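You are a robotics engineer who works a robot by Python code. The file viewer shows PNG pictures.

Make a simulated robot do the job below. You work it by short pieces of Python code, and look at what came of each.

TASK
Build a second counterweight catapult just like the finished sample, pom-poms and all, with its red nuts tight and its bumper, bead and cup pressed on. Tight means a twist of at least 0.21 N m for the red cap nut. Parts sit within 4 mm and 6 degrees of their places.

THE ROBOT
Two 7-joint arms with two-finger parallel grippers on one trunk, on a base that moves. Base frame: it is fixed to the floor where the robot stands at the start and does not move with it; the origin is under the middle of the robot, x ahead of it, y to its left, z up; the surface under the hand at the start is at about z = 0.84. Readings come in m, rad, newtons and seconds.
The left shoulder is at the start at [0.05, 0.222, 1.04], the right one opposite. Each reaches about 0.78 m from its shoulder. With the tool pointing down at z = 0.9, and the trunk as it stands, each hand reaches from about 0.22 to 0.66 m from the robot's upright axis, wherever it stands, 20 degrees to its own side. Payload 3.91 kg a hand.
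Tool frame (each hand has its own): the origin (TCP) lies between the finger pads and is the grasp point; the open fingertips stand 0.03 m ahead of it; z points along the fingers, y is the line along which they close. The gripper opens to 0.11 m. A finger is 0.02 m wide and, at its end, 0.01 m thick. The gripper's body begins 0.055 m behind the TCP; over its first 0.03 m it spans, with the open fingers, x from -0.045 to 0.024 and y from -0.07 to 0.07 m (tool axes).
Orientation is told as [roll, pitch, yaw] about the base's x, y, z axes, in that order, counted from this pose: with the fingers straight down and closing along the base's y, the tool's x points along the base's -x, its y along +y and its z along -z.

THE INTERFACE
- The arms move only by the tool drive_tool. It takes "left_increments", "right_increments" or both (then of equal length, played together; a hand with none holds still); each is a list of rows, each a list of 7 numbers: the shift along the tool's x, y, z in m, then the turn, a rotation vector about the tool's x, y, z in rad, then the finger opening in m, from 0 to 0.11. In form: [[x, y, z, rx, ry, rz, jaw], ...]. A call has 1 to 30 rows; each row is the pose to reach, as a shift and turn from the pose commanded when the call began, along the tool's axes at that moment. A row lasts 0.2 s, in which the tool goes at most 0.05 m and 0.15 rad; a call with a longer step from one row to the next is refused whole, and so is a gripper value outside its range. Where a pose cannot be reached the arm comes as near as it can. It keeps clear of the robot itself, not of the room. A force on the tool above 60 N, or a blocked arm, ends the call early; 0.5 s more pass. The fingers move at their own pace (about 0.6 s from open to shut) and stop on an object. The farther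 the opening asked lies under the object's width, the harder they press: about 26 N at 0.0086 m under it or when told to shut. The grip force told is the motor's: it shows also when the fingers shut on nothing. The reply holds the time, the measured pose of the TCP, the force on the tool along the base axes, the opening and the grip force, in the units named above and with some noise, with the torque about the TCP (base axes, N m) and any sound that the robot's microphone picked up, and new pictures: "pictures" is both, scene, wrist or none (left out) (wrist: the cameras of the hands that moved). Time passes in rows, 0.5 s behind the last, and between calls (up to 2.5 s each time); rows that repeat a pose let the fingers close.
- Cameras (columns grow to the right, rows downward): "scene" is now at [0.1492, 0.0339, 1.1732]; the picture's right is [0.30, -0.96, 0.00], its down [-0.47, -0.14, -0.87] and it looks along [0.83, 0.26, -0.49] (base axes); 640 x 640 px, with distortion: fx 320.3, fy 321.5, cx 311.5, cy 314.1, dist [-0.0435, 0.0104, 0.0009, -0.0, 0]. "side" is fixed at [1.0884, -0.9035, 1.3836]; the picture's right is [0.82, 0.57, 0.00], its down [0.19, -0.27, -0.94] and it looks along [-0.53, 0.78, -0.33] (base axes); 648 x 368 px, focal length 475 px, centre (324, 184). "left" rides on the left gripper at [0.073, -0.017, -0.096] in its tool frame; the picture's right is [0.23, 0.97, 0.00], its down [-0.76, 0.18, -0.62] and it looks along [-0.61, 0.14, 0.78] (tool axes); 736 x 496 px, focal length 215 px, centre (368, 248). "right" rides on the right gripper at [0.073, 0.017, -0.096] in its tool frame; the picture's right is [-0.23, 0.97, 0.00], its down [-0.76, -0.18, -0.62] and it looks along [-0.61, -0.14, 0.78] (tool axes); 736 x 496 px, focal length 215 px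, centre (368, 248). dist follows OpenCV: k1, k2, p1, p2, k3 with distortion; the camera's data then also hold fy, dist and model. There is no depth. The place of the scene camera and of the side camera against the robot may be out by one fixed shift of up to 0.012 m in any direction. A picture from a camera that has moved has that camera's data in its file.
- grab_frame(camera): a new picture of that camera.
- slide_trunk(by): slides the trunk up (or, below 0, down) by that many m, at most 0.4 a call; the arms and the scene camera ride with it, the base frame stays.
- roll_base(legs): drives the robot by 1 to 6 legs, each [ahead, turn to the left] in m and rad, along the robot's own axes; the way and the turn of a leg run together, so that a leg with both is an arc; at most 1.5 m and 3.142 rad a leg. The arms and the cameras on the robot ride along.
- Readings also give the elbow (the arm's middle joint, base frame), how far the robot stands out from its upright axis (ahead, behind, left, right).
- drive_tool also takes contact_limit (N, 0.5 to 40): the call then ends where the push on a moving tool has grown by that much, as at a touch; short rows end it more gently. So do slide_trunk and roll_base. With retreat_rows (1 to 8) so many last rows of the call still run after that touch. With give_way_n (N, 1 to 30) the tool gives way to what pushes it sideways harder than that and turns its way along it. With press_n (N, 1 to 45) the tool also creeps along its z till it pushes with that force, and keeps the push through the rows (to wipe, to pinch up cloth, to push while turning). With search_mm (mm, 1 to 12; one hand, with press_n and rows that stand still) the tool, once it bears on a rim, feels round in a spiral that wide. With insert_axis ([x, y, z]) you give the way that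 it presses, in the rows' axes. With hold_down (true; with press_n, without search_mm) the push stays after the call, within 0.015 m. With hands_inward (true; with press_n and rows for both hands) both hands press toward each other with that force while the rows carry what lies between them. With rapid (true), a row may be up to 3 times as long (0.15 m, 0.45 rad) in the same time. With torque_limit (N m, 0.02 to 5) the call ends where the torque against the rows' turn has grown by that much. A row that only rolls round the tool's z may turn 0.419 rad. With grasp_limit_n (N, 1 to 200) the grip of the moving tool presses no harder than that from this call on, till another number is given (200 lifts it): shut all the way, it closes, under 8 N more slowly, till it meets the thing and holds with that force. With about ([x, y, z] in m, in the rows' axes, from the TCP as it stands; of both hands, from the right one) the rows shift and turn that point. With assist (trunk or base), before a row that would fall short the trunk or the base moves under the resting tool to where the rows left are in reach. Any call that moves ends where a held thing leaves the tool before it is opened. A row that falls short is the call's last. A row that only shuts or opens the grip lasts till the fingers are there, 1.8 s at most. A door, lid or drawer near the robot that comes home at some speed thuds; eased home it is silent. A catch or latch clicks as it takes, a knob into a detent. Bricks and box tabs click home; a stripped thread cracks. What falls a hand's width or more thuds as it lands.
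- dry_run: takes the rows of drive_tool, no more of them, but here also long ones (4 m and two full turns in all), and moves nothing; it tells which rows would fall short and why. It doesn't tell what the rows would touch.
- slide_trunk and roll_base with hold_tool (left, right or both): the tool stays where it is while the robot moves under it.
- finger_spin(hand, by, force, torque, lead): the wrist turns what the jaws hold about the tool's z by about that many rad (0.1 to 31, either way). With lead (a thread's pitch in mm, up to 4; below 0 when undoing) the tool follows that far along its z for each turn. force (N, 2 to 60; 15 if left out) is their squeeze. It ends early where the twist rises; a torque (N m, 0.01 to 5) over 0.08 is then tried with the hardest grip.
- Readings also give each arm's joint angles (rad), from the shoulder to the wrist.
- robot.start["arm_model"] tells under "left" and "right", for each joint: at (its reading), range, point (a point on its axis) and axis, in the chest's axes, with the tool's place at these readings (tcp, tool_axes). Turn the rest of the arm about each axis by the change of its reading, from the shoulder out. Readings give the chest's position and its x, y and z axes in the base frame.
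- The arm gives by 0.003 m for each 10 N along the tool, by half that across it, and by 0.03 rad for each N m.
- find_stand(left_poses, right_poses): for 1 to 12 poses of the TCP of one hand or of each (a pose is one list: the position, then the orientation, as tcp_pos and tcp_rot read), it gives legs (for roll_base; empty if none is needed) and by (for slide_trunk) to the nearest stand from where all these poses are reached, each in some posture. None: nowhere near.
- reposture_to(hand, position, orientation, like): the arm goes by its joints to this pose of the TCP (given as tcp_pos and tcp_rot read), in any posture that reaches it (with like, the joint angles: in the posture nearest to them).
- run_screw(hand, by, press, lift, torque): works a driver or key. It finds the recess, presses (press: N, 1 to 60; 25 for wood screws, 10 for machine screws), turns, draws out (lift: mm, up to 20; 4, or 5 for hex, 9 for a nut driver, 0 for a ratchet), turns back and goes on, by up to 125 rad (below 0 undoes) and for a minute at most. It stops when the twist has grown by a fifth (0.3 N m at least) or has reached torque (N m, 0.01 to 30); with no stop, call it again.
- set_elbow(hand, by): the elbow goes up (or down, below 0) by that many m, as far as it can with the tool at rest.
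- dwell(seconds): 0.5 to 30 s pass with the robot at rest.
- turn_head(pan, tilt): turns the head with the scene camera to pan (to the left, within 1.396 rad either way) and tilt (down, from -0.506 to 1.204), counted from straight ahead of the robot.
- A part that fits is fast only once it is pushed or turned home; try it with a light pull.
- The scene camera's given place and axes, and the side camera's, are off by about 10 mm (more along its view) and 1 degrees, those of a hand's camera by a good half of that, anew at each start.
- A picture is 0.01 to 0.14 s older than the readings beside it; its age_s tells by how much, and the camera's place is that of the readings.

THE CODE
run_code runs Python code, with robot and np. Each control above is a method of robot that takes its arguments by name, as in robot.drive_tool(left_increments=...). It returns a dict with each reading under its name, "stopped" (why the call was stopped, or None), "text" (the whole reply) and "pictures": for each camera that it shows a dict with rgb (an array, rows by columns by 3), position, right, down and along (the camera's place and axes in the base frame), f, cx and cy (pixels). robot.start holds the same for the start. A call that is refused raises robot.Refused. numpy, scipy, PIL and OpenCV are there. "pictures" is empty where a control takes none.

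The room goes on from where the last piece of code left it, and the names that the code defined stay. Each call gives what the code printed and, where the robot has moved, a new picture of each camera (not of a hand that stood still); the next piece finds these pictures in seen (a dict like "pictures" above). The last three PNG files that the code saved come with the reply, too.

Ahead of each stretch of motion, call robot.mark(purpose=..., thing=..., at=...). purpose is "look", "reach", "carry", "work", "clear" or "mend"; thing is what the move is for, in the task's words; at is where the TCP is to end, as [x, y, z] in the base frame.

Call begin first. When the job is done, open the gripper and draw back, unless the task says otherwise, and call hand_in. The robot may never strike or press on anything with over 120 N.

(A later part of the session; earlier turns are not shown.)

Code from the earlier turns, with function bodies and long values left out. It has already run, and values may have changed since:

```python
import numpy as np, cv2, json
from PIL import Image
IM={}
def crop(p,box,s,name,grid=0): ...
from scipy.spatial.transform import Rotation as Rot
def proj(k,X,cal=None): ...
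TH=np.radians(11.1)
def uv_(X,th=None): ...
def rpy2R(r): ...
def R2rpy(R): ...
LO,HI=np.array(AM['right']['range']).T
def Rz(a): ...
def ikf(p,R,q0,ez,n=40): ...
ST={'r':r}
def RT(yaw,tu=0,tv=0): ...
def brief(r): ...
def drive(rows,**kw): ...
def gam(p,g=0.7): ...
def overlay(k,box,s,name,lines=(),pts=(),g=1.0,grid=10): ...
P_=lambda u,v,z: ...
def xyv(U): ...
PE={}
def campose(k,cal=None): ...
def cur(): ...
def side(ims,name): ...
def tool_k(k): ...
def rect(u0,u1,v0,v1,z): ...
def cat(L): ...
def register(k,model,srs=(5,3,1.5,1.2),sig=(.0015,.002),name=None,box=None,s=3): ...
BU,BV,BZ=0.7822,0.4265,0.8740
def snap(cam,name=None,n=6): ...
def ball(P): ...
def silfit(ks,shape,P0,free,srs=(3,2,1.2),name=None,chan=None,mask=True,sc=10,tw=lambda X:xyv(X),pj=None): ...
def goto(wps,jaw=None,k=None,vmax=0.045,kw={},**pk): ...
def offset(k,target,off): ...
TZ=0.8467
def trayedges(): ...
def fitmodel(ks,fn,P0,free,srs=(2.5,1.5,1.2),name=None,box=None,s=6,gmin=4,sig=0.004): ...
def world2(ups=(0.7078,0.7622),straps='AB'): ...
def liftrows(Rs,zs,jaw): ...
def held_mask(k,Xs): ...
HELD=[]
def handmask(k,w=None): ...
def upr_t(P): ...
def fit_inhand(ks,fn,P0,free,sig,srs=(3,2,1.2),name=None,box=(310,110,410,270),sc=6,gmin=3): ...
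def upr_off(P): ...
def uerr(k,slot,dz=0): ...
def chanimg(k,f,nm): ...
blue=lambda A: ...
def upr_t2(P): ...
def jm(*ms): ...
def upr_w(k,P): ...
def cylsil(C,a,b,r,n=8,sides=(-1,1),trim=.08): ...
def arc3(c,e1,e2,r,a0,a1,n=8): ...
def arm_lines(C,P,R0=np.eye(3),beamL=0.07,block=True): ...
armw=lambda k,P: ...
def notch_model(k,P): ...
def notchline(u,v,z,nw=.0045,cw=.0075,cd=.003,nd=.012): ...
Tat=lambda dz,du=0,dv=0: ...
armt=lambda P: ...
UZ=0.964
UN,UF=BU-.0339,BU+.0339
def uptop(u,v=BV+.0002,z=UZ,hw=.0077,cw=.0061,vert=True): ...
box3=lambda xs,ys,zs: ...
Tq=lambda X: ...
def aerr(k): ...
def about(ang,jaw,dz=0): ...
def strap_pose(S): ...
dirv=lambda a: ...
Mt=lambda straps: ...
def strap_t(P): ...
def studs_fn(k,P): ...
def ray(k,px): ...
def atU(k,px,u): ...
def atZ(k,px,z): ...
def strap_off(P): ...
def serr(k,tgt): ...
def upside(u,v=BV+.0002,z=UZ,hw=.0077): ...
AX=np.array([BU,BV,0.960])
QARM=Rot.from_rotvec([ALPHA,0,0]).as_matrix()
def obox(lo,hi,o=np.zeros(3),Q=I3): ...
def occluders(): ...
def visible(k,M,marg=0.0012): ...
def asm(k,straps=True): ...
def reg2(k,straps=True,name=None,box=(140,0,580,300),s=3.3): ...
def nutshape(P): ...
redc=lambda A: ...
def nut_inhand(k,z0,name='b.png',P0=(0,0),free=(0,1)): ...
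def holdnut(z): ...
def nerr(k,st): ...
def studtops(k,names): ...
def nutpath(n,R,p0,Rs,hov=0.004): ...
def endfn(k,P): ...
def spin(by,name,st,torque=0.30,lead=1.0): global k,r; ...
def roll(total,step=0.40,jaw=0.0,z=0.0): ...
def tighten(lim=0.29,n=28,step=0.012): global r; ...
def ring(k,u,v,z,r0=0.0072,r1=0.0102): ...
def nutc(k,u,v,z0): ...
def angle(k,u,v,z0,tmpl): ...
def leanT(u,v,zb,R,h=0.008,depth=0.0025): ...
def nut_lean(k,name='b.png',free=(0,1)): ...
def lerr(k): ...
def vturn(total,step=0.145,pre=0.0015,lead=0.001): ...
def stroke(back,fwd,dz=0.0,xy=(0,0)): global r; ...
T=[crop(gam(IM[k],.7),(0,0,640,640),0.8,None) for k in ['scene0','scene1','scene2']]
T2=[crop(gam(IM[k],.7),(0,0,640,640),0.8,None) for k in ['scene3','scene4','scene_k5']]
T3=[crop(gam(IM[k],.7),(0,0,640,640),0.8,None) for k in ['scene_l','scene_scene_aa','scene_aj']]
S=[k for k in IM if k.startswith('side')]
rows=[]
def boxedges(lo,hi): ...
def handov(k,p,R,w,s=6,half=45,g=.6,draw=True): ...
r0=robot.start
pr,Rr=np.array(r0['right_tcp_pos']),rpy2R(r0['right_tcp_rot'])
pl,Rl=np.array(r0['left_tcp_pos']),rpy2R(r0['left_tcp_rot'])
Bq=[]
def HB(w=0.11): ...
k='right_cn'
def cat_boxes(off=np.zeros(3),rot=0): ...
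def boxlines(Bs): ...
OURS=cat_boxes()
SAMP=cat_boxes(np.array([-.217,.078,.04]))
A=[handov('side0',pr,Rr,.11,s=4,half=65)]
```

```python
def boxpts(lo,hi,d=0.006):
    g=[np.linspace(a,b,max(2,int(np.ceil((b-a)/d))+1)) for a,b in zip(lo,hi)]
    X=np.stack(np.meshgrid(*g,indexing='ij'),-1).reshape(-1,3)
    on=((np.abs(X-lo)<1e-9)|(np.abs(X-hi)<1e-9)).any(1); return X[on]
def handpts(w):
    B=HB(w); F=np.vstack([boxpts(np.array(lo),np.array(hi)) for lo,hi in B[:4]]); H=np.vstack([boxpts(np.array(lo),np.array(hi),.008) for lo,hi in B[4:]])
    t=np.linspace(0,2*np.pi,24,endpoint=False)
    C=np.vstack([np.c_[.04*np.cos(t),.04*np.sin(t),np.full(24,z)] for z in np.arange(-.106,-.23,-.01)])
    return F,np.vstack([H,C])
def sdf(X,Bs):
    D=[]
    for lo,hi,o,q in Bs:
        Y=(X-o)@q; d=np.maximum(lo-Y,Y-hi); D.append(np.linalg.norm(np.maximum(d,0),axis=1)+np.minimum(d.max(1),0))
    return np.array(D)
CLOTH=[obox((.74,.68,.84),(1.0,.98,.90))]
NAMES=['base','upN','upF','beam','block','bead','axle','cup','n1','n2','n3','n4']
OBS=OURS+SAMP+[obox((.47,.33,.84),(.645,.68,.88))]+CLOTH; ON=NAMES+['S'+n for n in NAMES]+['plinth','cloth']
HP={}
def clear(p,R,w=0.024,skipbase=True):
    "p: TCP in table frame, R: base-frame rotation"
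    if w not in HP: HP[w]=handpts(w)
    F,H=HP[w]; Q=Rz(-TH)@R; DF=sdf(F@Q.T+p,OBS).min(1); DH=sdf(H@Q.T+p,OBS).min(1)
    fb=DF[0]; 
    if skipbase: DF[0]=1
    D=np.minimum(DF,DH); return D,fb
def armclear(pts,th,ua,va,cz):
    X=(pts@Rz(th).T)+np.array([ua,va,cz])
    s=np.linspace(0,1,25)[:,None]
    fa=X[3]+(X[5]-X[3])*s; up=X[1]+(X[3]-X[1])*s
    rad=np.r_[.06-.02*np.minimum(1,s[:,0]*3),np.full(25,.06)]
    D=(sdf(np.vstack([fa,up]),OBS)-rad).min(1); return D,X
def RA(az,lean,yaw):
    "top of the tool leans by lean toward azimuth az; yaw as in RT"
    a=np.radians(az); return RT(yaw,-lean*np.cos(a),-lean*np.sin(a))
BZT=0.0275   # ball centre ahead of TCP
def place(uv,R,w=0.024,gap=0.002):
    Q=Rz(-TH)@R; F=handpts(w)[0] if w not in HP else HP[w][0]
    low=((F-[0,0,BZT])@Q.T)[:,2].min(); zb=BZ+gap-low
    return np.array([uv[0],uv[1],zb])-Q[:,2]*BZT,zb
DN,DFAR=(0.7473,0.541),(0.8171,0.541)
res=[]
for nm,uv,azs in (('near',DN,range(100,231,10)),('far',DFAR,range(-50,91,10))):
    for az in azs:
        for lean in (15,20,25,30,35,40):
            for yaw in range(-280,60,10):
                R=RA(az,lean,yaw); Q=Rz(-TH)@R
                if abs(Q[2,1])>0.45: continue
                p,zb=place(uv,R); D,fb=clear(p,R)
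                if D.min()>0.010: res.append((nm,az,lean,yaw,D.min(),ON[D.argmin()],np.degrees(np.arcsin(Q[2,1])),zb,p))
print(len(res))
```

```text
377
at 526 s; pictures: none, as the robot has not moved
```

```python
UA,VA,CZ=0.1452,0.120,1.184
def ikT(p,R,th,ez=0.0,q0=None,ua=UA,va=VA,cz=CZ):
    thr=np.radians(th); B=Rz(-(TH+thr)); pl=B@(xyv(p)-xyv((ua,va,cz)))
    q,e,pts=ikf(pl,B@R,q0 if q0 is not None else np.array([1.3,1.4,-1.2,1.3,-1.6,1.6,0.3]),ez)
    q[6]=(q[6]+np.pi)%(2*np.pi)-np.pi
    m=np.minimum(q-LO,HI-q); D,X=armclear(pts,thr,ua,va,cz); return q,e,m,D,X,np.linalg.norm(pts[5]-pts[1])
print(np.round(LO,2),np.round(HI,2))
def best(p,R,th,va=VA,ezs=(-.03,.03,.08),cz=CZ):
    o=None;q=None
    for ez in ezs:
        q,e,m,D,X,d=ikT(p,R,th,ez,None,va=va,cz=cz)
        if e>2e-3: continue
        sc=min(m.min()/5,D.min())
        if o is None or sc>o[0]: o=(sc,ez,m.min(),m.argmin()+1,D.min(),ON[D.argmin()],d,q)
    return o
for nm,stands in (('near',[(74,VA),(90,VA)]),('far',[(90,VA+.2),(100,VA+.2)])):
    L=sorted([r for r in res if r[0]==nm],key=lambda r:-(min(r[4],.022)-abs(r[6])*0.0003))[:28]
    for r in L:
        s=f'{r[0]} az{r[1]} lean{r[2]} yaw{r[3]} cl {r[4]*1e3:.0f} {r[5]} tilt {r[6]:.0f} zb {r[7]:.4f} |'
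        for th,va in stands:
            o=best(r[8],RA(*r[1:4]),th,va)
            s+=' X |' if o is None else f' ez{o[1]} m{o[2]:.2f}/{o[3]} arm{o[4]*1e3:.0f}{o[5]} d{o[6]:.3f} |'
        print(s)
```

```text
[-1.15 -0.4  -2.57  0.03 -2.86 -2.01 -3.  ] [2.97 2.57 2.57 2.51 2.86 2.01 3.  ]
near az130 lean40 yaw-230 cl 20 cup tilt 0 zb 0.8859 | X | ez-0.03 m0.34/3 arm15Scup d0.574 |
near az120 lean40 yaw-240 cl 19 cup tilt 0 zb 0.8859 | X | X |
near az120 lean40 yaw-60 cl 17 cup tilt -0 zb 0.8859 | X | X |
near az140 lean35 yaw-230 cl 18 beam tilt -6 zb 0.8875 | X | ez-0.03 m0.39/6 arm24Scup d0.546 |
near az130 lean40 yaw-50 cl 15 Sbase tilt 0 zb 0.8859 | X | ez-0.03 m0.34/3 arm15Scup d0.574 |
near az130 lean40 yaw-60 cl 17 beam tilt 6 zb 0.8882 | X | ez-0.03 m0.38/3 arm16Scup d0.574 |
near az160 lean30 yaw-20 cl 15 Sn4 tilt -0 zb 0.8849 | ez-0.03 m0.58/6 arm20Sn4 d0.556 | ez-0.03 m0.50/6 arm21Sn4 d0.506 |
near az130 lean35 yaw-50 cl 15 cup tilt 0 zb 0.8854 | X | ez-0.03 m0.40/6 arm28Sbead d0.567 |
near az140 lean35 yaw-220 cl 15 cup tilt 0 zb 0.8854 | X | ez-0.03 m0.40/6 arm24Scup d0.547 |
near az150 lean30 yaw-220 cl 16 cup tilt -5 zb 0.8867 | ez-0.03 m0.53/4 arm25Sbead d0.574 | ez-0.03 m0.45/6 arm29Sn4 d0.524 |
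near az130 lean35 yaw-230 cl 15 cup tilt 0 zb 0.8854 | X | ez-0.03 m0.40/6 arm28Sbead d0.567 |
near az150 lean30 yaw-30 cl 15 cup tilt -0 zb 0.8849 | ez-0.03 m0.52/4 arm24Sbead d0.574 | ez-0.03 m0.46/6 arm28Sn4 d0.524 |
near az130 lean40 yaw-240 cl 16 beam tilt -6 zb 0.8882 | X | ez-0.03 m0.38/3 arm16Scup d0.574 |
near az160 lean30 yaw-30 cl 15 Sn4 tilt 5 zb 0.8867 | ez-0.03 m0.57/6 arm22Sn4 d0.555 | ez-0.03 m0.50/6 arm22Sn4 d0.506 |
near az110 lean40 yaw-250 cl 14 beam tilt -0 zb 0.8859 | X | X |
near az140 lean35 yaw-50 cl 15 Sbase tilt 6 zb 0.8875 | X | ez-0.03 m0.39/6 arm24Scup d0.546 |
near az160 lean30 yaw-10 cl 15 Sn4 tilt -5 zb 0.8867 | ez-0.03 m0.57/6 arm22Sn4 d0.555 | ez-0.03 m0.50/6 arm22Sn4 d0.506 |
near az190 lean25 yaw-200 cl 17 cup tilt -12 zb 0.8884 | ez-0.03 m0.73/6 arm33Sn4 d0.515 | ez-0.03 m0.70/6 arm33Sn4 d0.468 |
near az150 lean30 yaw-20 cl 14 cup tilt -5 zb 0.8867 | ez-0.03 m0.53/4 arm25Sbead d0.574 | ez-0.03 m0.45/6 arm29Sn4 d0.524 |
near az150 lean30 yaw-40 cl 14 cup tilt 5 zb 0.8867 | ez-0.03 m0.53/4 arm25Sbead d0.574 | ez-0.03 m0.45/6 arm29Sn4 d0.524 |
near az150 lean30 yaw-10 cl 16 cup tilt -10 zb 0.8884 | ez-0.03 m0.53/4 arm26Sbead d0.574 | ez-0.03 m0.44/6 arm31Sn4 d0.524 |
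near az160 lean30 yaw-210 cl 14 cup tilt -5 zb 0.8867 | ez-0.03 m0.57/6 arm22Sn4 d0.555 | ez-0.03 m0.50/6 arm22Sn4 d0.506 |
near az160 lean30 yaw-40 cl 15 cup tilt 10 zb 0.8884 | ez-0.03 m0.57/6 arm23Sn4 d0.555 | ez-0.03 m0.49/6 arm24Sn4 d0.505 |
near az160 lean30 yaw-220 cl 15 cup tilt -10 zb 0.8884 | ez-0.03 m0.57/6 arm23Sn4 d0.555 | ez-0.03 m0.49/6 arm24Sn4 d0.505 |
near az170 lean25 yaw-210 cl 14 cup tilt -8 zb 0.8872 | ez-0.03 m0.62/6 arm32Sn4 d0.542 | ez-0.03 m0.57/6 arm32Sn4 d0.493 |
near az120 lean40 yaw-50 cl 13 cup tilt -6 zb 0.8882 | X | X |
near az140 lean30 yaw-40 cl 11 cup tilt -0 zb 0.8849 | X | ez-0.03 m0.42/6 arm35Sn4 d0.543 |
near az120 lean35 yaw-240 cl 11 beam tilt 0 zb 0.8854 | X | ez-0.03 m-0.03/3 arm12Sbead d0.586 |
far az0 lean40 yaw-180 cl 24 n4 tilt -0 zb 0.8859 | X | X |
far az10 lean35 yaw-170 cl 27 cup tilt 0 zb 0.8854 | X | X |
far az10 lean40 yaw-170 cl 34 cup tilt 0 zb 0.8859 | X | X |
far az30 lean40 yaw-150 cl 29 cup tilt 0 zb 0.8859 | X | X |
far az40 lean40 yaw-140 cl 25 cup tilt -0 zb 0.8859 | X | X |
far az20 lean35 yaw-160 cl 25 cup tilt -0 zb 0.8854 | X | X |
far az20 lean40 yaw-160 cl 32 cup tilt -0 zb 0.8859 | X | X |
far az30 lean35 yaw-150 cl 22 cup tilt -0 zb 0.8854 | X | X |
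far az0 lean35 yaw-170 cl 25 n4 tilt -6 zb 0.8875 | X | X |
far az10 lean35 yaw-180 cl 24 n4 tilt 6 zb 0.8875 | X | X |
far az20 lean35 yaw-150 cl 22 cup tilt -6 zb 0.8875 | X | X |
far az10 lean35 yaw-160 cl 24 cup tilt -6 zb 0.8875 | X | X |
far az20 lean35 yaw-170 cl 25 cup tilt 6 zb 0.8875 | X | X |
far az50 lean40 yaw-130 cl 20 cloth tilt -0 zb 0.8859 | X | X |
far az0 lean40 yaw-170 cl 32 n4 tilt -6 zb 0.8882 | X | X |
far az10 lean40 yaw-180 cl 30 n4 tilt 6 zb 0.8882 | X | X |
far az20 lean40 yaw-150 cl 30 cup tilt -6 zb 0.8882 | X | X |
far az30 lean40 yaw-160 cl 29 cup tilt 6 zb 0.8882 | X | X |
far az40 lean40 yaw-130 cl 25 cup tilt -6 zb 0.8882 | X | X |
far az10 lean40 yaw-160 cl 32 cup tilt -6 zb 0.8882 | X | X |
far az20 lean40 yaw-170 cl 33 cup tilt 6 zb 0.8882 | X | X |
far az30 lean40 yaw-140 cl 28 cup tilt -6 zb 0.8882 | X | X |
far az40 lean40 yaw-150 cl 24 cup tilt 6 zb 0.8882 | X | X |
far az30 lean35 yaw-160 cl 22 cup tilt 6 zb 0.8875 | X | X |
far az10 lean30 yaw-170 cl 20 cup tilt 0 zb 0.8849 | X | X |
far az0 lean40 yaw10 cl 21 cup tilt 6 zb 0.8882 | X | X |
far az-10 lean40 yaw-180 cl 21 n4 tilt -6 zb 0.8882 | X | X |
far az30 lean35 yaw-140 cl 21 cup tilt -6 zb 0.8875 | X | X |
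at 526 s; pictures: none, as the robot has not moved
```

```python
PP=[(0.635,-0.1117),(0.635,-0.1538),(0.635,-0.1958)]
def ikchain(p,R,th,ez,va=VA,ua=UA,cz=CZ):
    # continue from the present posture
    q=np.array(ST['r']['right_joint angles']); q[6]=0
    p0=np.array([.7475,.3955,1.009])
    for f in (.25,.5,.75,1):
        q,e,m,D,X,d=ikT(p0+(p-p0)*f+[0.08*np.sin(np.pi*f),0,0],R,74+(th-74)*f,ez,q,va=VA+(va-VA)*f,ua=ua,cz=cz)
    return q,e,m,D,X,d
for i,uv in enumerate(PP):
    for th in (74,65,58,50,40):
        s=f'p{i+1} th{th}: '
        for az,lean in ((0,0),(45,12),(45,20)):
            R=RA(az,lean,-90); p=np.array([*uv,.8585])-(Rz(-TH)@R)[:,2]*BZT
            o=[]
            for ez in (-.12,-.03,.08):
                q,e,m,D,X,d=ikchain(p,R,th,ez); o.append('X' if e>3e-3 else f'{m[:6].min():.2f}/{m[:6].argmin()+1}')
            s+=f' L{lean}'+str(o)
        print(s,np.round(q,2))
print()
for va in (.30,.35,.40,.45):
  for th in (90,100,110):
    s=f'far va{va} th{th}: '
    for az,lean,yaw in ((0,22,-180),(0,25,-180),(5,28,-175),(10,30,-170)):
        R=RA(az,lean,yaw); p,zb=place(DFAR,R); D,fb=clear(p,R)
        q,e,m,DA,X,d=ikT(p,R,th,-.02,None,va=va)
        s+=f' [{lean} cl{D.min()*1e3:.0f}{ON[D.argmin()]} d{d:.3f} e{e*1e3:.0f} m{m.min():.2f}/{m.argmin()+1} arm{DA.min()*1e3:.0f}{ON[DA.argmin()]}]'
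    print(s)
# pictures that saw the strip best
sc=[]
for k in IM:
    if k.startswith('right') and k in PE:
        X=P_(.635,-.1538,.8585); C,R=campose(k); q=(X-C)@R
        if q[2]>0:
            px=proj(k,X)
            if 40<px[0]<700 and 20<px[1]<280: sc.append((round(np.linalg.norm(X-C),3),k,px.round()))
sc.sort(); print(sc[:8])
T=[]
for d,k,px in sc[:4]:
    x,y=px.astype(int); T.append(crop(gam(IM[k],.8),(x-70,y-70,x+70,y+70),4,None,20))
Image.fromarray(np.vstack([np.hstack([np.array(i) for i in T[:2]]),np.hstack([np.array(i) for i in T[2:4]])])).save('a.png')
```

```text
p1 th74:  L0['-0.01/1', '-0.38/2', '-0.19/2'] L12['0.00/1', '-0.33/1', '-0.04/2'] L20['0.02/1', '-0.12/2', '-2.63/3'] [ 4.31  0.65 -5.2   1.89 -1.52  1.13 -0.97]
p1 th65:  L0['0.01/1', '-0.16/2', '0.02/2'] L12['0.04/1', '-0.00/2', '-2.52/3'] L20['0.06/1', '0.11/2', '-2.48/3'] [ 4.21  0.86 -5.05  1.93 -1.51  1.14 -0.86]
p1 th58:  L0['0.04/1', '0.03/2', '0.19/2'] L12['0.09/1', '0.20/2', '-2.38/3'] L20['0.07/6', '0.31/2', '-2.30/3'] [ 4.06  1.03 -4.86  1.94 -1.49  1.14 -0.79]
p1 th50:  L0['0.12/1', '0.27/2', '-2.30/3'] L12['0.17/6', '0.43/2', '-2.10/3'] L20['0.06/6', '0.40/6', '-1.90/3'] [ 3.7   1.19 -4.46  1.92 -1.44  1.14 -0.73]
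p1 th40:  L0['0.32/1', '-0.22/1', '-1.82/3'] L12['0.17/6', '0.36/3', '-1.35/3'] L20['0.06/6', '0.13/3', '-1.00/3'] [ 2.84  1.24 -3.57  1.86 -1.36  1.13 -0.7 ]
p2 th74:  L0['-0.00/1', '-0.41/2', '-0.21/2'] L12['0.00/1', '-0.27/2', '-0.08/2'] L20['0.01/1', '-0.18/2', '-2.68/3'] [ 4.32  0.61 -5.25  1.8  -1.5   1.11 -1.11]
p2 th65:  L0['0.01/1', '-0.21/2', '-0.03/2'] L12['0.03/1', '-0.06/2', '-2.57/3'] L20['0.05/1', '0.04/2', '-2.55/3'] [ 4.25  0.8  -5.11  1.86 -1.51  1.13 -1.  ]
p2 th58:  L0['0.03/1', '-0.03/2', '0.13/2'] L12['0.07/1', '0.12/2', '-2.45/3'] L20['0.08/6', '0.22/2', '-2.40/3'] [ 4.13  0.96 -4.96  1.88 -1.49  1.13 -0.93]
p2 th50:  L0['0.09/1', '-0.31/1', '-2.38/3'] L12['0.16/1', '0.35/2', '-2.24/3'] L20['0.07/6', '0.40/6', '-2.09/3'] [ 3.87  1.14 -4.66  1.87 -1.46  1.14 -0.86]
p2 th40:  L0['0.25/1', '0.48/2', '-2.01/3'] L12['0.18/6', '0.45/3', '-1.65/3'] L20['0.07/6', '0.33/3', '-1.31/3'] [ 3.12  1.25 -3.87  1.82 -1.39  1.13 -0.81]
p3 th74:  L0['-0.00/1', '-0.41/2', '-0.21/2'] L12['0.01/1', '-0.30/2', '-0.09/2'] L20['0.01/1', '-0.33/1', '-2.73/3'] [ 4.33  0.58 -5.3   1.68 -1.45  1.07 -1.26]
p3 th65:  L0['0.01/1', '-0.24/2', '-0.05/2'] L12['0.03/1', '-0.33/1', '-2.61/3'] L20['0.04/1', '-0.01/2', '-2.60/3'] [ 4.27  0.76 -5.17  1.76 -1.48  1.1  -1.14]
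p3 th58:  L0['0.03/1', '-0.07/2', '0.10/2'] L12['0.06/1', '0.06/2', '-2.51/3'] L20['0.09/1', '0.16/2', '-2.47/3'] [ 4.18  0.91 -5.03  1.8  -1.48  1.11 -1.06]
p3 th50:  L0['0.08/1', '0.13/2', '0.28/2'] L12['0.14/1', '0.28/2', '-2.33/3'] L20['0.09/6', '0.38/2', '-2.22/3'] [ 3.97  1.09 -4.79  1.81 -1.45  1.12 -0.99]
p3 th40:  L0['0.21/1', '0.41/2', '-2.14/3'] L12['0.18/6', '0.50/3', '-1.87/3'] L20['0.08/6', '0.40/6', '-1.58/3'] [ 3.36  1.24 -4.14  1.77 -1.39  1.12 -0.93]

far va0.3 th90:  [22 cl9cup d0.573 e0 m0.42/6 arm54Sbead] [25 cl10n4 d0.583 e0 m0.19/3 arm43Sbead] [28 cl15n4 d0.587 e13 m-0.43/3 arm12Sbead] [30 cl20cup d0.584 e22 m-0.28/3 arm40cup]
far va0.3 th100:  [22 cl9cup d0.573 e0 m0.25/3 arm49Sbead] [25 cl10n4 d0.584 e0 m-0.01/3 arm46Sbead] [28 cl15n4 d0.587 e11 m-0.32/3 arm18Sbead] [30 cl20cup d0.587 e41 m-0.23/3 arm7Sbead]
far va0.3 th110:  [22 cl9cup d0.582 e0 m-0.02/3 arm49Sbead] [25 cl10n4 d0.586 e7 m-0.85/3 arm41Sbead] [28 cl15n4 d0.586 e15 m-0.84/3 arm39cup] [30 cl20cup d0.586 e22 m-0.87/3 arm35cup]
far va0.35 th90:  [22 cl9cup d0.558 e0 m0.20/3 arm53Sbead] [25 cl10n4 d0.569 e0 m0.41/6 arm55Sbead] [28 cl15n4 d0.581 e0 m0.31/6 arm44Sbead] [30 cl20cup d0.586 e3 m-0.01/3 arm37Sbead]
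far va0.35 th100:  [22 cl9cup d0.562 e0 m0.40/6 arm47Sbead] [25 cl10n4 d0.572 e0 m0.31/3 arm47Sbead] [28 cl15n4 d0.584 e0 m-0.96/3 arm46cup] [30 cl20cup d0.587 e6 m-0.26/3 arm31cup]
far va0.35 th110:  [22 cl9cup d0.574 e0 m0.38/3 arm50Sbead] [25 cl10n4 d0.585 e0 m-0.42/3 arm46cup] [28 cl15n4 d0.586 e11 m-0.81/3 arm38cup] [30 cl20cup d0.586 e14 m-0.81/3 arm37cup]
far va0.4 th90:  [22 cl9cup d0.548 e0 m0.41/6 arm49Sbead] [25 cl10n4 d0.559 e0 m0.36/3 arm48Sbead] [28 cl15n4 d0.571 e0 m0.15/3 arm53Sbead] [30 cl20cup d0.578 e0 m0.29/6 arm49cup]
far va0.4 th100:  [22 cl9cup d0.555 e0 m0.39/6 arm47Sbead] [25 cl10n4 d0.566 e0 m0.35/6 arm50Sbead] [28 cl15n4 d0.577 e0 m0.18/3 arm50cup] [30 cl20cup d0.584 e0 m-0.65/3 arm42cup]
far va0.4 th110:  [22 cl9cup d0.571 e0 m0.37/6 arm50cup] [25 cl10n4 d0.582 e0 m0.02/3 arm48cup] [28 cl15n4 d0.585 e8 m-0.77/3 arm39cup] [30 cl20cup d0.585 e16 m-0.81/3 arm32cup]
far va0.45 th90:  [22 cl9cup d0.542 e0 m0.39/6 arm47Sbead] [25 cl10n4 d0.553 e0 m0.35/6 arm49Sbead] [28 cl15n4 d0.564 e0 m0.31/6 arm53cup] [30 cl20cup d0.571 e0 m0.19/3 arm49cup]
far va0.45 th100:  [22 cl9cup d0.552 e0 m0.37/6 arm51Sbead] [25 cl10n4 d0.563 e0 m0.34/6 arm52cup] [28 cl15n4 d0.574 e0 m0.30/3 arm48cup] [30 cl20cup d0.580 e0 m-0.02/3 arm44cup]
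far va0.45 th110:  [22 cl9cup d0.571 e0 m0.32/2 arm48cup] [25 cl10n4 d0.582 e0 m-0.04/3 arm46cup] [28 cl15n4 d0.587 e7 m-0.60/3 arm26Scup] [30 cl20cup d0.584 e14 m-0.76/3 arm35cup]
[(np.float64(0.152), 'right_w', array([531., 184.])), (np.float64(0.169), 'right_q', array([374., 279.])), (np.float64(0.187), 'right_v', array([498., 165.])), (np.float64(0.189), 'right_p', array([367., 252.])), (np.float64(0.214), 'right_i', array([415., 266.])), (np.float64(0.224), 'right_am', array([202., 255.])), (np.float64(0.227), 'right_an', array([198., 256.])), (np.float64(0.24), 'right_y', array([634., 237.]))]
at 526 s; pictures: a.png
```

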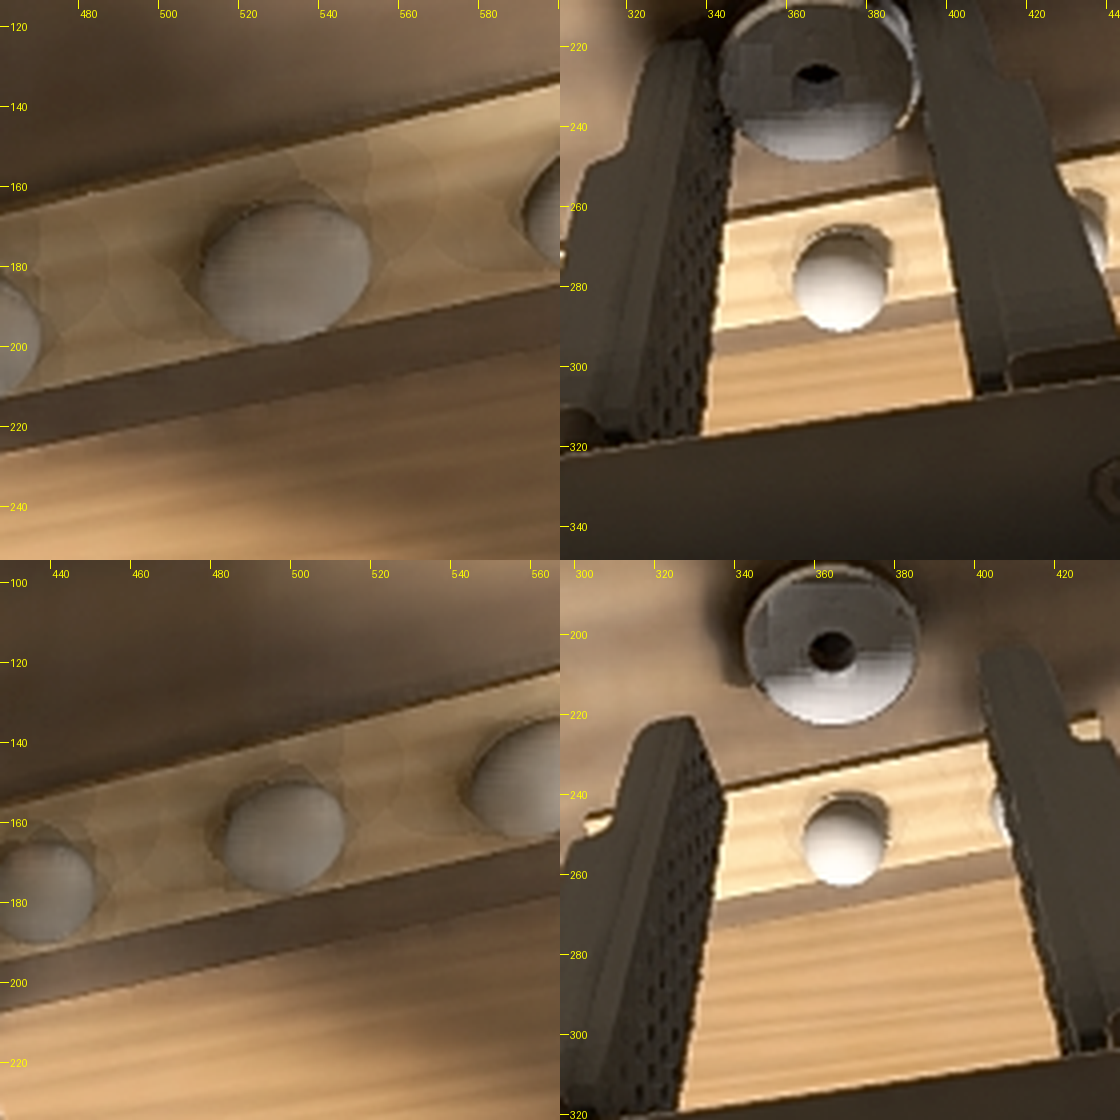

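```python
def stripm(k,P): return rect(P[0],P[1],P[2],P[3],P[4])
KS=['right_w','right_q','right_v','right_p','right_i','right_am','right_an','right_y']
T=[]
for k in ['right_v','right_p','right_am','right_y']:
    px=proj(k,P_(.635,-.1538,.853)).astype(int); x,y=px
    L=[xyv(e) for e in boxedges((.620,-.217,TZ),(.650,-.0908,.852))]
    T.append(np.array(overlay(k,(x-130,y-70,x+130,y+70),3,None,L,[P_(*p,.8585) for p in PP],g=.7,grid=20)))
Image.fromarray(np.vstack([np.hstack(T[:2]),np.hstack(T[2:])])).save('a.png')
crop(gam(IM['side_cn'],.8),(355,245,405,290),20,'b.png',10)
```

```text
at 526 s; pictures: a.png, b.png
```

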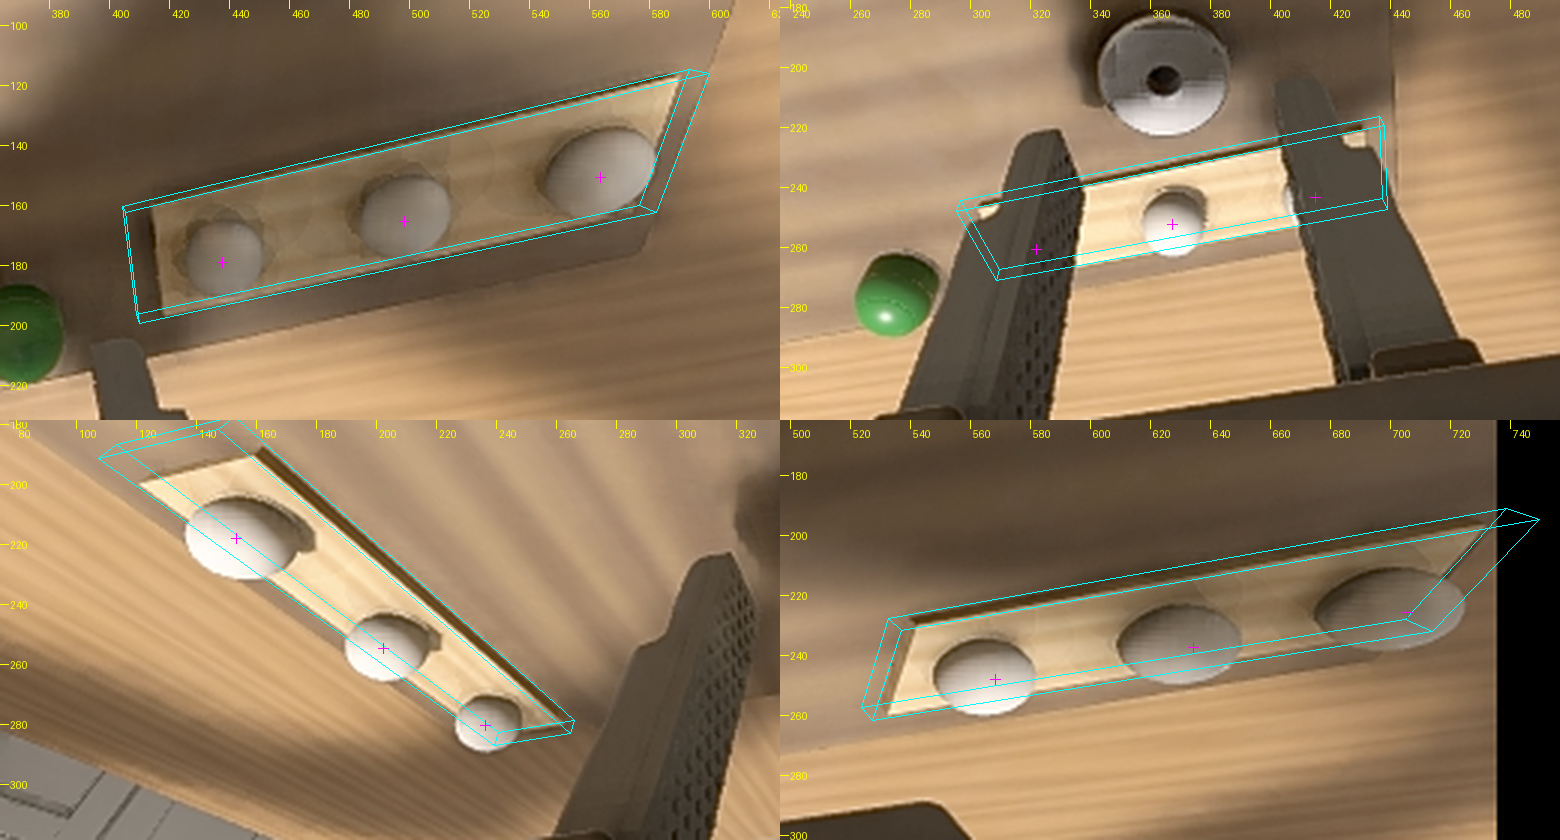

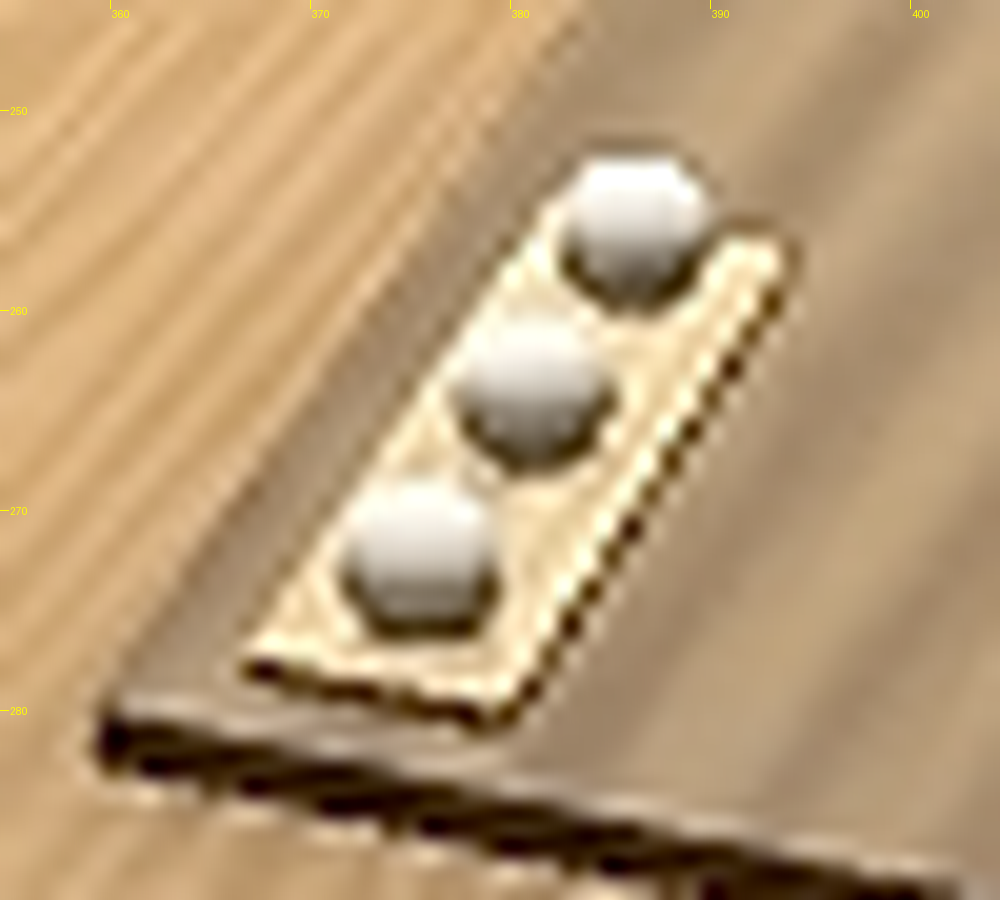

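```python
HELD0=list(HELD); print(len(HELD)); HELD[:]=[]
STRIP=fitmodel(['right_v','right_w','right_p','right_am','right_an','right_y'],stripm,[.620,.650,-.212,-.0955,.850],range(5),srs=(1.8,1.4,1.2))
white=lambda A:A[...,2]/(A[...,0]+8)*255
PB=[]
for p in PP:
    PB.append(silfit(['right_v','right_w','right_am','right_an','right_y'],ball,[*p,.8585,.0085],range(4),chan=white,name='a.png'))
def emu(W,th,jaw=0.04):
    "dry run of table-frame (p,R) poses as if the base were turned to th"
    r=ST['r']; x,y,h=r['robot x, y, heading']; Q=Rz(h-TH-np.radians(th)); c=np.array([x,y,0])
    p0,Rs=cur(); rows=[]
    for p,R in W:
        P=Q@(xyv(p)-c)+c; rows.append(list(map(float,np.r_[Rs.T@(P-p0),Rot.from_matrix(Rs.T@Q@R).as_rotvec(),jaw])))
    d=robot.dry_run(right_increments=rows); print(th,d['text'][:400]); return d
print(ST['r'].keys())
```

```text
0
Traceback (most recent call last):
  File "code176", line 3, in <module>
    STRIP=fitmodel(['right_v','right_w','right_p','right_am','right_an','right_y'],stripm,[.620,.650,-.212,-.0955,.850],range(5),srs=(1.8,1.4,1.2))
  File "code68", line 11, in fitmodel
    so=least_squares(f,P[free],loss='cauchy',f_scale=.4,x_scale=.001); P[free]=so.x
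  File "code68", line 10, in f
    return np.concatenate([((proj(k,xyv(cat(fn(k,Q))[0][i]))-m[i])*nrm[i]).sum(1) for k,i,nrm,m in M]+[(x-x0)/np.array(sig)*.3])
                                        ~~~~~~~~~~~~~~~^^^
IndexError: index 60 is out of bounds for axis 0 with size 60
at 526 s; pictures: none, as the robot has not moved
```

```python
def segn(a,b,n):
    a,b=np.array(a,float),np.array(b,float); t=np.linspace(.06,.94,n)[:,None]; return a+(b-a)*t,np.tile((b-a)/np.linalg.norm(b-a),(n,1))
def stripm(k,P):
    C=[(P[0],P[2],P[4]),(P[1],P[2],P[4]),(P[1],P[3],P[4]),(P[0],P[3],P[4])]; return [segn(C[i],C[(i+1)%4],(8,25)[i%2]) for i in range(4)]
STRIP=fitmodel(['right_v','right_w','right_p','right_am','right_an','right_y'],stripm,[.620,.650,-.212,-.0955,.850],range(5),srs=(1.8,1.4,1.2))
white=lambda A:A[...,2]/(A[...,0]+8)*255
PB=[]
for p in PP:
    PB.append(silfit(['right_v','right_w','right_am','right_an','right_y'],ball,[*p,.8585,.0085],range(4),chan=white,name='a.png'))
def emu(W,th,jaw=0.04):
    "dry run of table-frame (p,R) poses as if the base were turned to th"
    r=ST['r']; x,y,h=r['robot x, y, heading']; Q=Rz(h-TH-np.radians(th)); c=np.array([x,y,0])
    p0,Rs=cur(); rows=[]
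    for p,R in W:
        P=Q@(xyv(p)-c)+c; rows.append(list(map(float,np.r_[Rs.T@(P-p0),Rot.from_matrix(Rs.T@Q@R).as_rotvec(),jaw])))
    d=robot.dry_run(right_increments=rows); print(th,d['text'][:400]); return d
print(ST['r'].keys())
```

```text
fit [ 0.6204  0.6503 -0.2119 -0.0949  0.8512] med 0.19 n 296
sil [ 0.6355 -0.1123  0.8584  0.0088] med 0.29 n 190
sil [ 0.6358 -0.1538  0.8585  0.0089] med 0.34 n 188
sil [ 0.6358 -0.1955  0.8582  0.009 ] med 0.25 n 205
dict_keys(['stopped', 'text', 'time_s', 'left_tcp_pos', 'left_tcp_rot', 'left_wrist_force', 'left_mean force', 'left_wrist_torque', 'left_gripper_width', 'left_grip_force', 'left_joint angles', 'left_elbow', 'right_tcp_pos', 'right_tcp_rot', 'right_wrist_force', 'right_mean force', 'right_wrist_torque', 'right_gripper_width', 'right_grip_force', 'right_joint angles', 'right_elbow', "right joints allow a turn about the tool's z of", 'trunk travel left (down, up)', 'robot x, y, heading', 'stands out', 'chest position', 'chest axes', 'head pan, tilt', 'stops so far', 'pictures'])
at 526 s; pictures: a.png
```

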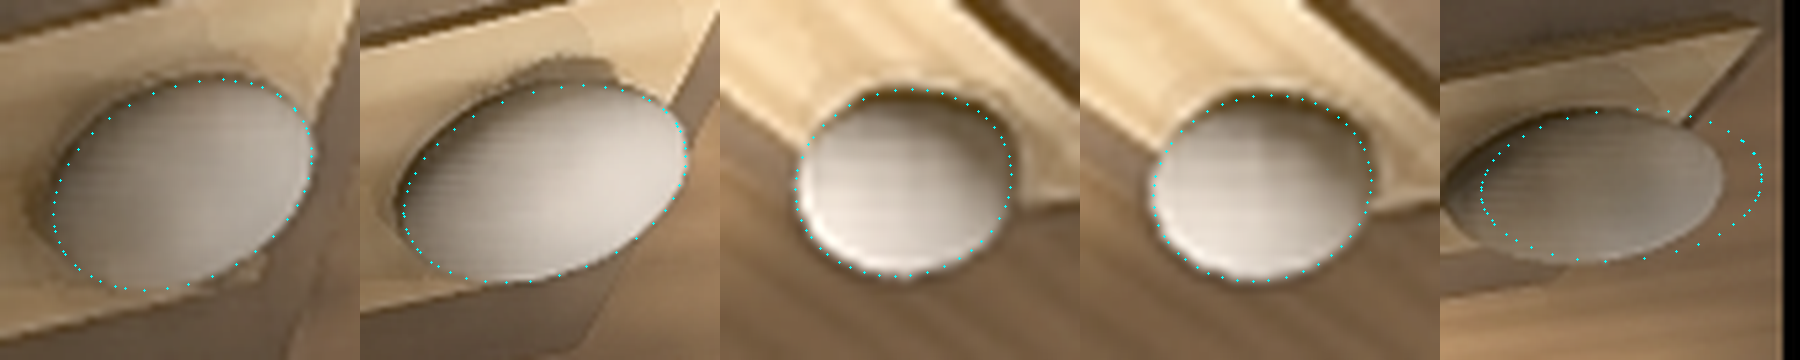

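```python
PP=[np.array([.6355,-.1121,.8585]),np.array([.6356,-.1538,.8585]),np.array([.6357,-.1956,.8585])]
def tcpfor(b,R,off=(0,0,BZT)): return np.array(b)-(Rz(-TH)@R)@np.array(off)
RP=RA(50,12,-130)
CUPC=AX+QARM@np.array([0,.1365,.031]); print(CUPC)
for th in (60,58,55):
    # emulate in the turned frame: start at the ridden pose
    Q=Rz(np.radians(th-74)); ax=np.array([UA,VA,0]); p1=Q@(np.array([.7475,.3955,1.075])-ax)+ax
    RC=RA(230,28,-130)
    W=[(p1,RT(-262+th-74)),(np.array([.72,.05,1.02]),RT(-200)),(tcpfor(PP[0]+[0,0,.05],RP),RP),(tcpfor(PP[0],RP),RP),(tcpfor(PP[0]+[0,0,.08],RP),RP),
       (np.array([.72,.2,1.09]),RA(230,10,-130)),(tcpfor(CUPC+[0,0,.04],RC),RC),(tcpfor(CUPC+[0,0,.01],RC),RC),(np.array([.72,.2,1.09]),RA(230,10,-130)),(tcpfor(PP[1]+[0,0,.05],RP),RP),(tcpfor(PP[1],RP),RP)]
    d=emu(W,th)
    for lean in (22,25,28,31):
        RC=RA(230,lean,-130); q,e,m,D,X,dd=ikT(tcpfor(CUPC+[0,0,.03],RC),RC,th,-.02); print('  cup',lean,round(dd,3),round(e,4),np.round(q,2),round(D.min(),3))
```

```text
[0.7822 0.552  1.022 ]
60 every row is in reach
  cup 22 0.575 0.0 [ 1.44  0.26 -0.31  0.54 -2.81  1.57  0.09] 0.106
  cup 25 0.564 0.0 [ 1.45  0.43 -0.79  0.69 -2.35  1.49  0.26] 0.125
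  cup 28 0.554 0.0 [ 1.45  0.51 -0.96  0.81 -2.21  1.43  0.35] 0.136
  cup 31 0.543 0.0 [ 1.46  0.58 -1.06  0.91 -2.16  1.36  0.43] 0.14
58 every row is in reach
  cup 22 0.582 0.0003 [ 1.5   0.14 -0.02  0.39 -3.12  1.5   0.01] 0.115
  cup 25 0.572 0.0 [ 1.44  0.3  -0.6   0.59 -2.54  1.5   0.18] 0.117
  cup 28 0.561 0.0 [ 1.45  0.42 -0.89  0.73 -2.28  1.42  0.31] 0.132
  cup 31 0.551 0.0 [ 1.46  0.5  -1.03  0.84 -2.19  1.36  0.39] 0.137
55 every row is in reach
  cup 22 0.582 0.01 [ 1.63  0.08 -0.    0.12 -3.15  1.36  0.01] 0.119
  cup 25 0.583 0.0003 [ 1.5   0.08 -0.03  0.38 -3.11  1.44  0.02] 0.119
  cup 28 0.572 0.0 [ 1.45  0.25 -0.65  0.58 -2.52  1.43  0.2 ] 0.122
  cup 31 0.562 0.0 [ 1.46  0.37 -0.93  0.72 -2.28  1.35  0.32] 0.132
at 526 s; pictures: scene, side
```

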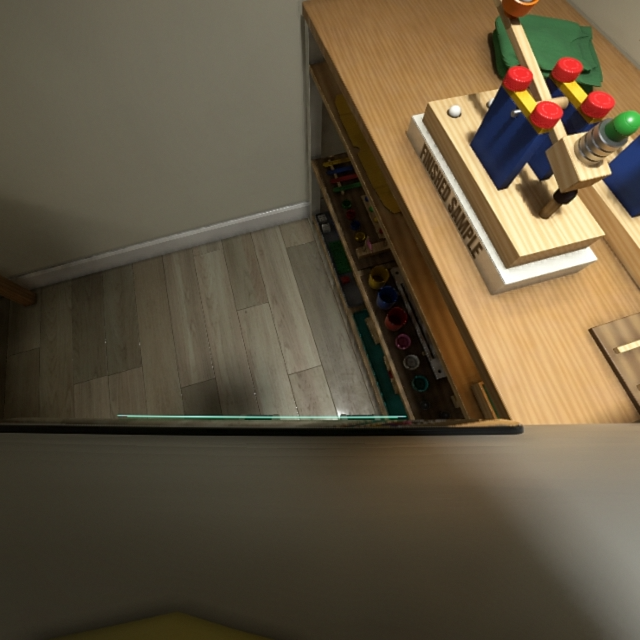

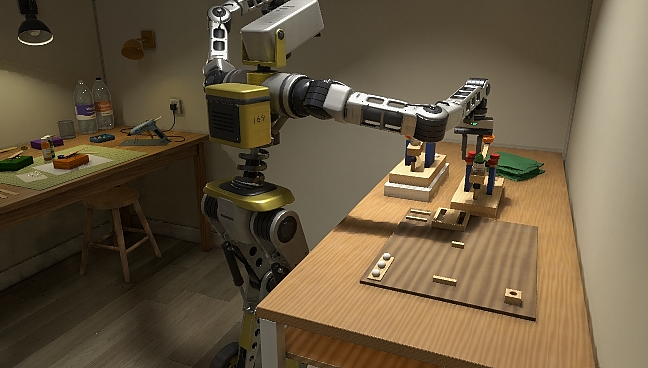

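```python
robot.mark(purpose='clear',thing='red cap nut',at=[float(x) for x in P_(.7475,.3955,1.078)])
p0,Rs=cur()
rows=[[0,0,0,0,0,0,0.039]]+liftrows(Rs,[.008,.028,.052,.066,.070],0.039)
r=drive(rows)
robot.mark(purpose='reach',thing='pom-pom',at=[float(x) for x in xyv(tcpfor(PP[0],RP))])
r=robot.roll_base(legs=[[0,float(np.radians(-15))]]); ST['r']=r; brief(r)
x,y,h=r['robot x, y, heading']; print(uv_([x,y,0]),np.degrees(h-TH))
k=snap('right','co'); reg2(k,name='a.png',box=(0,0,736,400),s=2)
print(uv_(tool_k(k)[0]))
```

```text
t 528.0 stop None U [0.7481 0.396  1.0791] rpy [-0.06 -0.11 97.36] F [ 0.3  0.5 -0.5] T [0.03 0.04 0.01] w 0.0387 g 0.1
   q [1.192, 1.203, -0.735, 1.354, -1.826, 2.002, 2.773] elb [0.669 0.144 1.157] chest z 1.1836
   >> right joints allow a turn about the tool's z of: [0.175, -5.76]
   >> stops so far: 1
t 529.6 stop None U [0.8001 0.228  1.0787] rpy [ 0.06 -0.06 82.41] F [-0.1  0.3  0.4] T [0.   0.02 0.01] w 0.0387 g 0.0
   q [1.19, 1.203, -0.735, 1.354, -1.826, 2.0, 2.772] elb [0.657 0.008 1.155] chest z 1.1836
   >> stops so far: 1
[0.1451 0.1218 0.    ] 58.9154425649866
reg right_co n 166 med px 0.17 inl 0.9 shift [-1.3  0.2 -2.9] [ 0.03  0.18 -0.1 ]
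[0.7993 0.2295 1.0779]
at 530 s; pictures: scene, right, left, side, a.png
```

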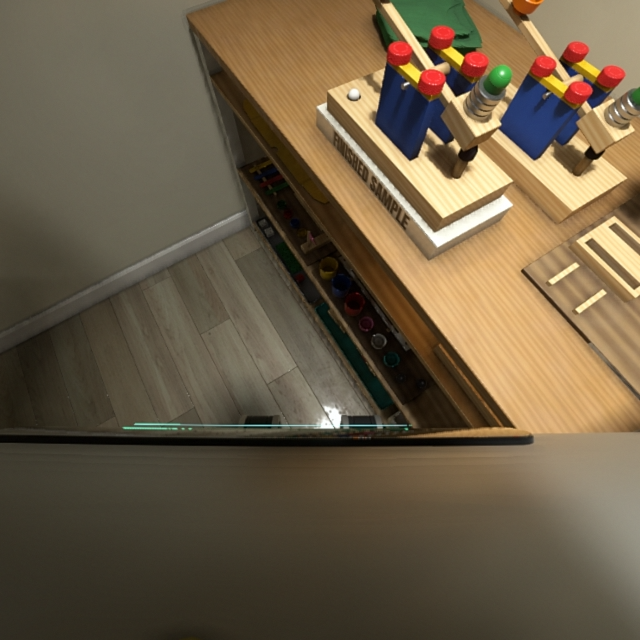

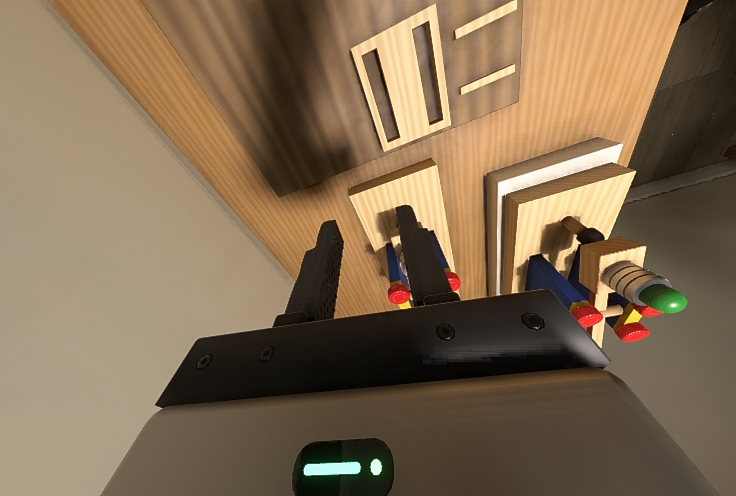

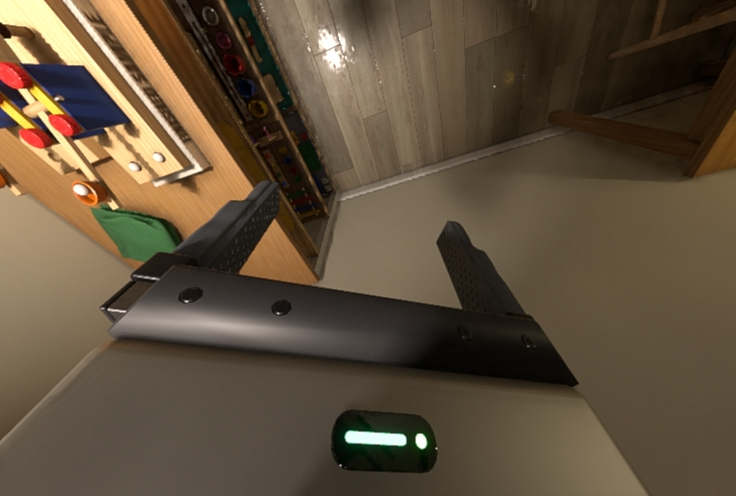

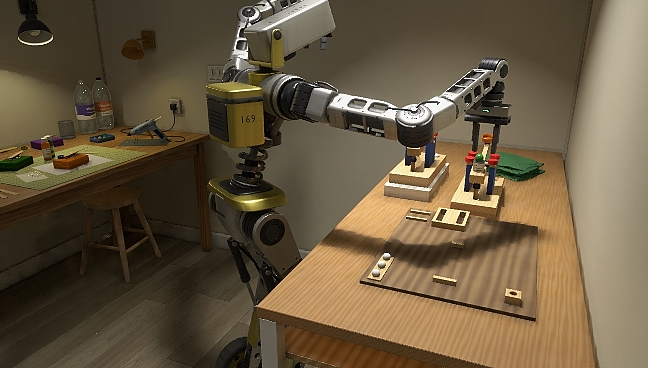

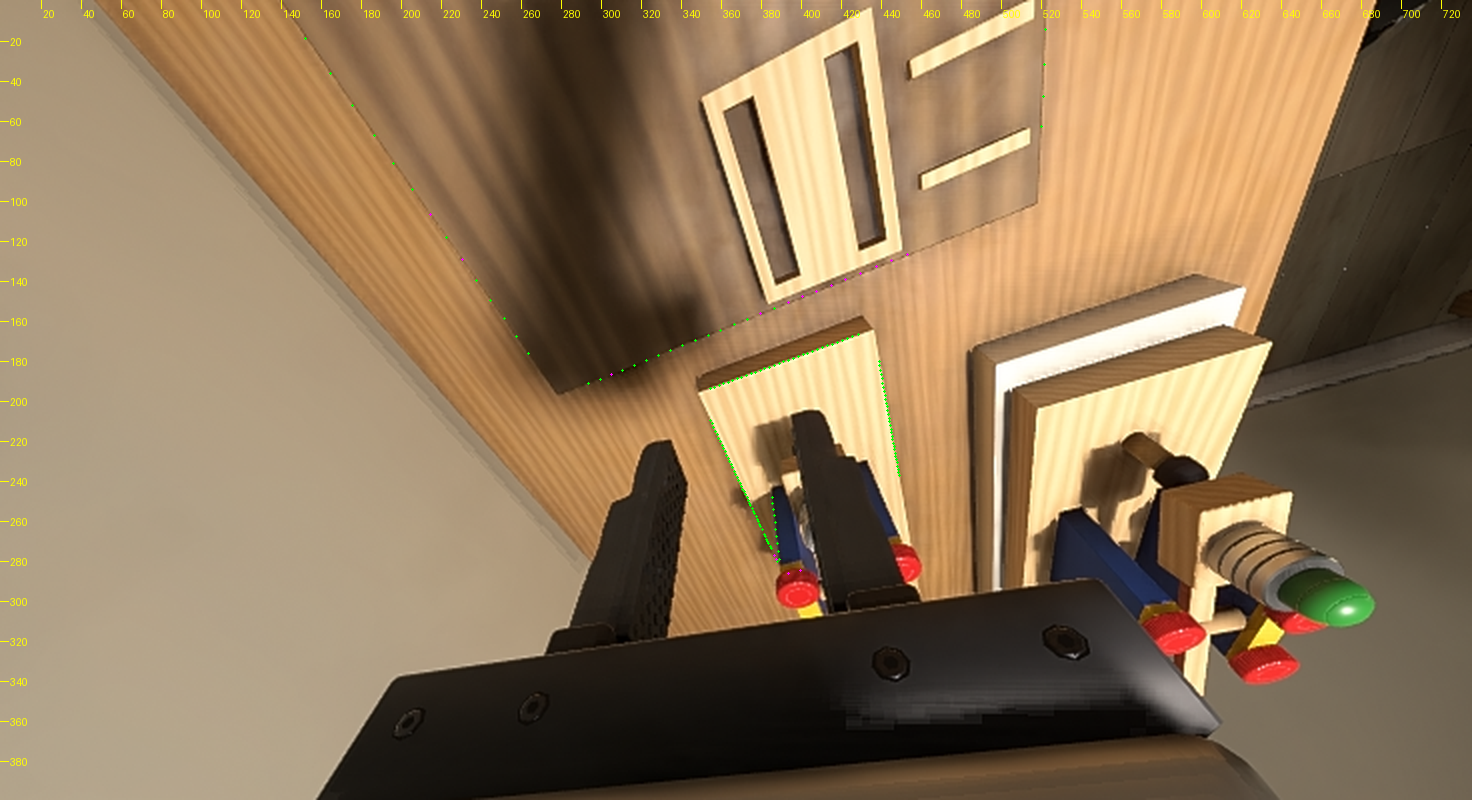

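```python
kl=snap('left','co',8); crop(gam(IM[kl],.9),(40,130,220,240),8,'b.png',20)
UA,VA=0.1451,0.1218
pre=tcpfor(PP[0]+[0,0,.018],RP)
W=[(P_(.715,.02,1.00),RA(50,6,-185)),(xyv(pre+[.006,.012,.03]),RA(50,12,-138)),(xyv(pre),RP)]
r=goto(W,0.033,k=k)
def Mp(): return jm(cat(trayedges()),cat(stripm(0,STRIP)[:1]+stripm(0,STRIP)[2:]))
k=snap('right','cp'); register(k,Mp(),sig=(.002,.003),name='a.png',box=(100,0,636,330),s=3)
b=silfit([k],ball,[*PP[0],.009],[0,1],chan=white,name='c.png')
offset(k,b[:3],np.array([0,0,BZT]))
```

```text
dry: 22 every row is in reach
t 534.4 stop None U [ 0.6397 -0.1069  0.9086] rpy [   0.06  -12.32 -129.93] F [ 0.2 -0.  -0.4] T [-0.   -0.02  0.  ] w 0.0327 g 0.2
   q [1.049, 2.293, -1.761, 2.046, -1.543, 1.11, -0.129] elb [ 0.482 -0.214  1.27 ] chest z 1.1844
   >> right joints allow a turn about the tool's z of: [3.142, -2.793]
   >> stops so far: 1
reg right_cp n 56 med px 0.18 inl 0.95 shift [ 3.3  4.2 -0.6] [-0.06  0.02 -0.  ]
sil [ 0.6367 -0.1096  0.8585  0.009 ] med 0.42 n 46
offset mm [ 1.5  1.3 23.7] rpy [   0.12  -12.24 -129.99]
at 534 s; pictures: scene, right, side, b.png, a.png, c.png
```

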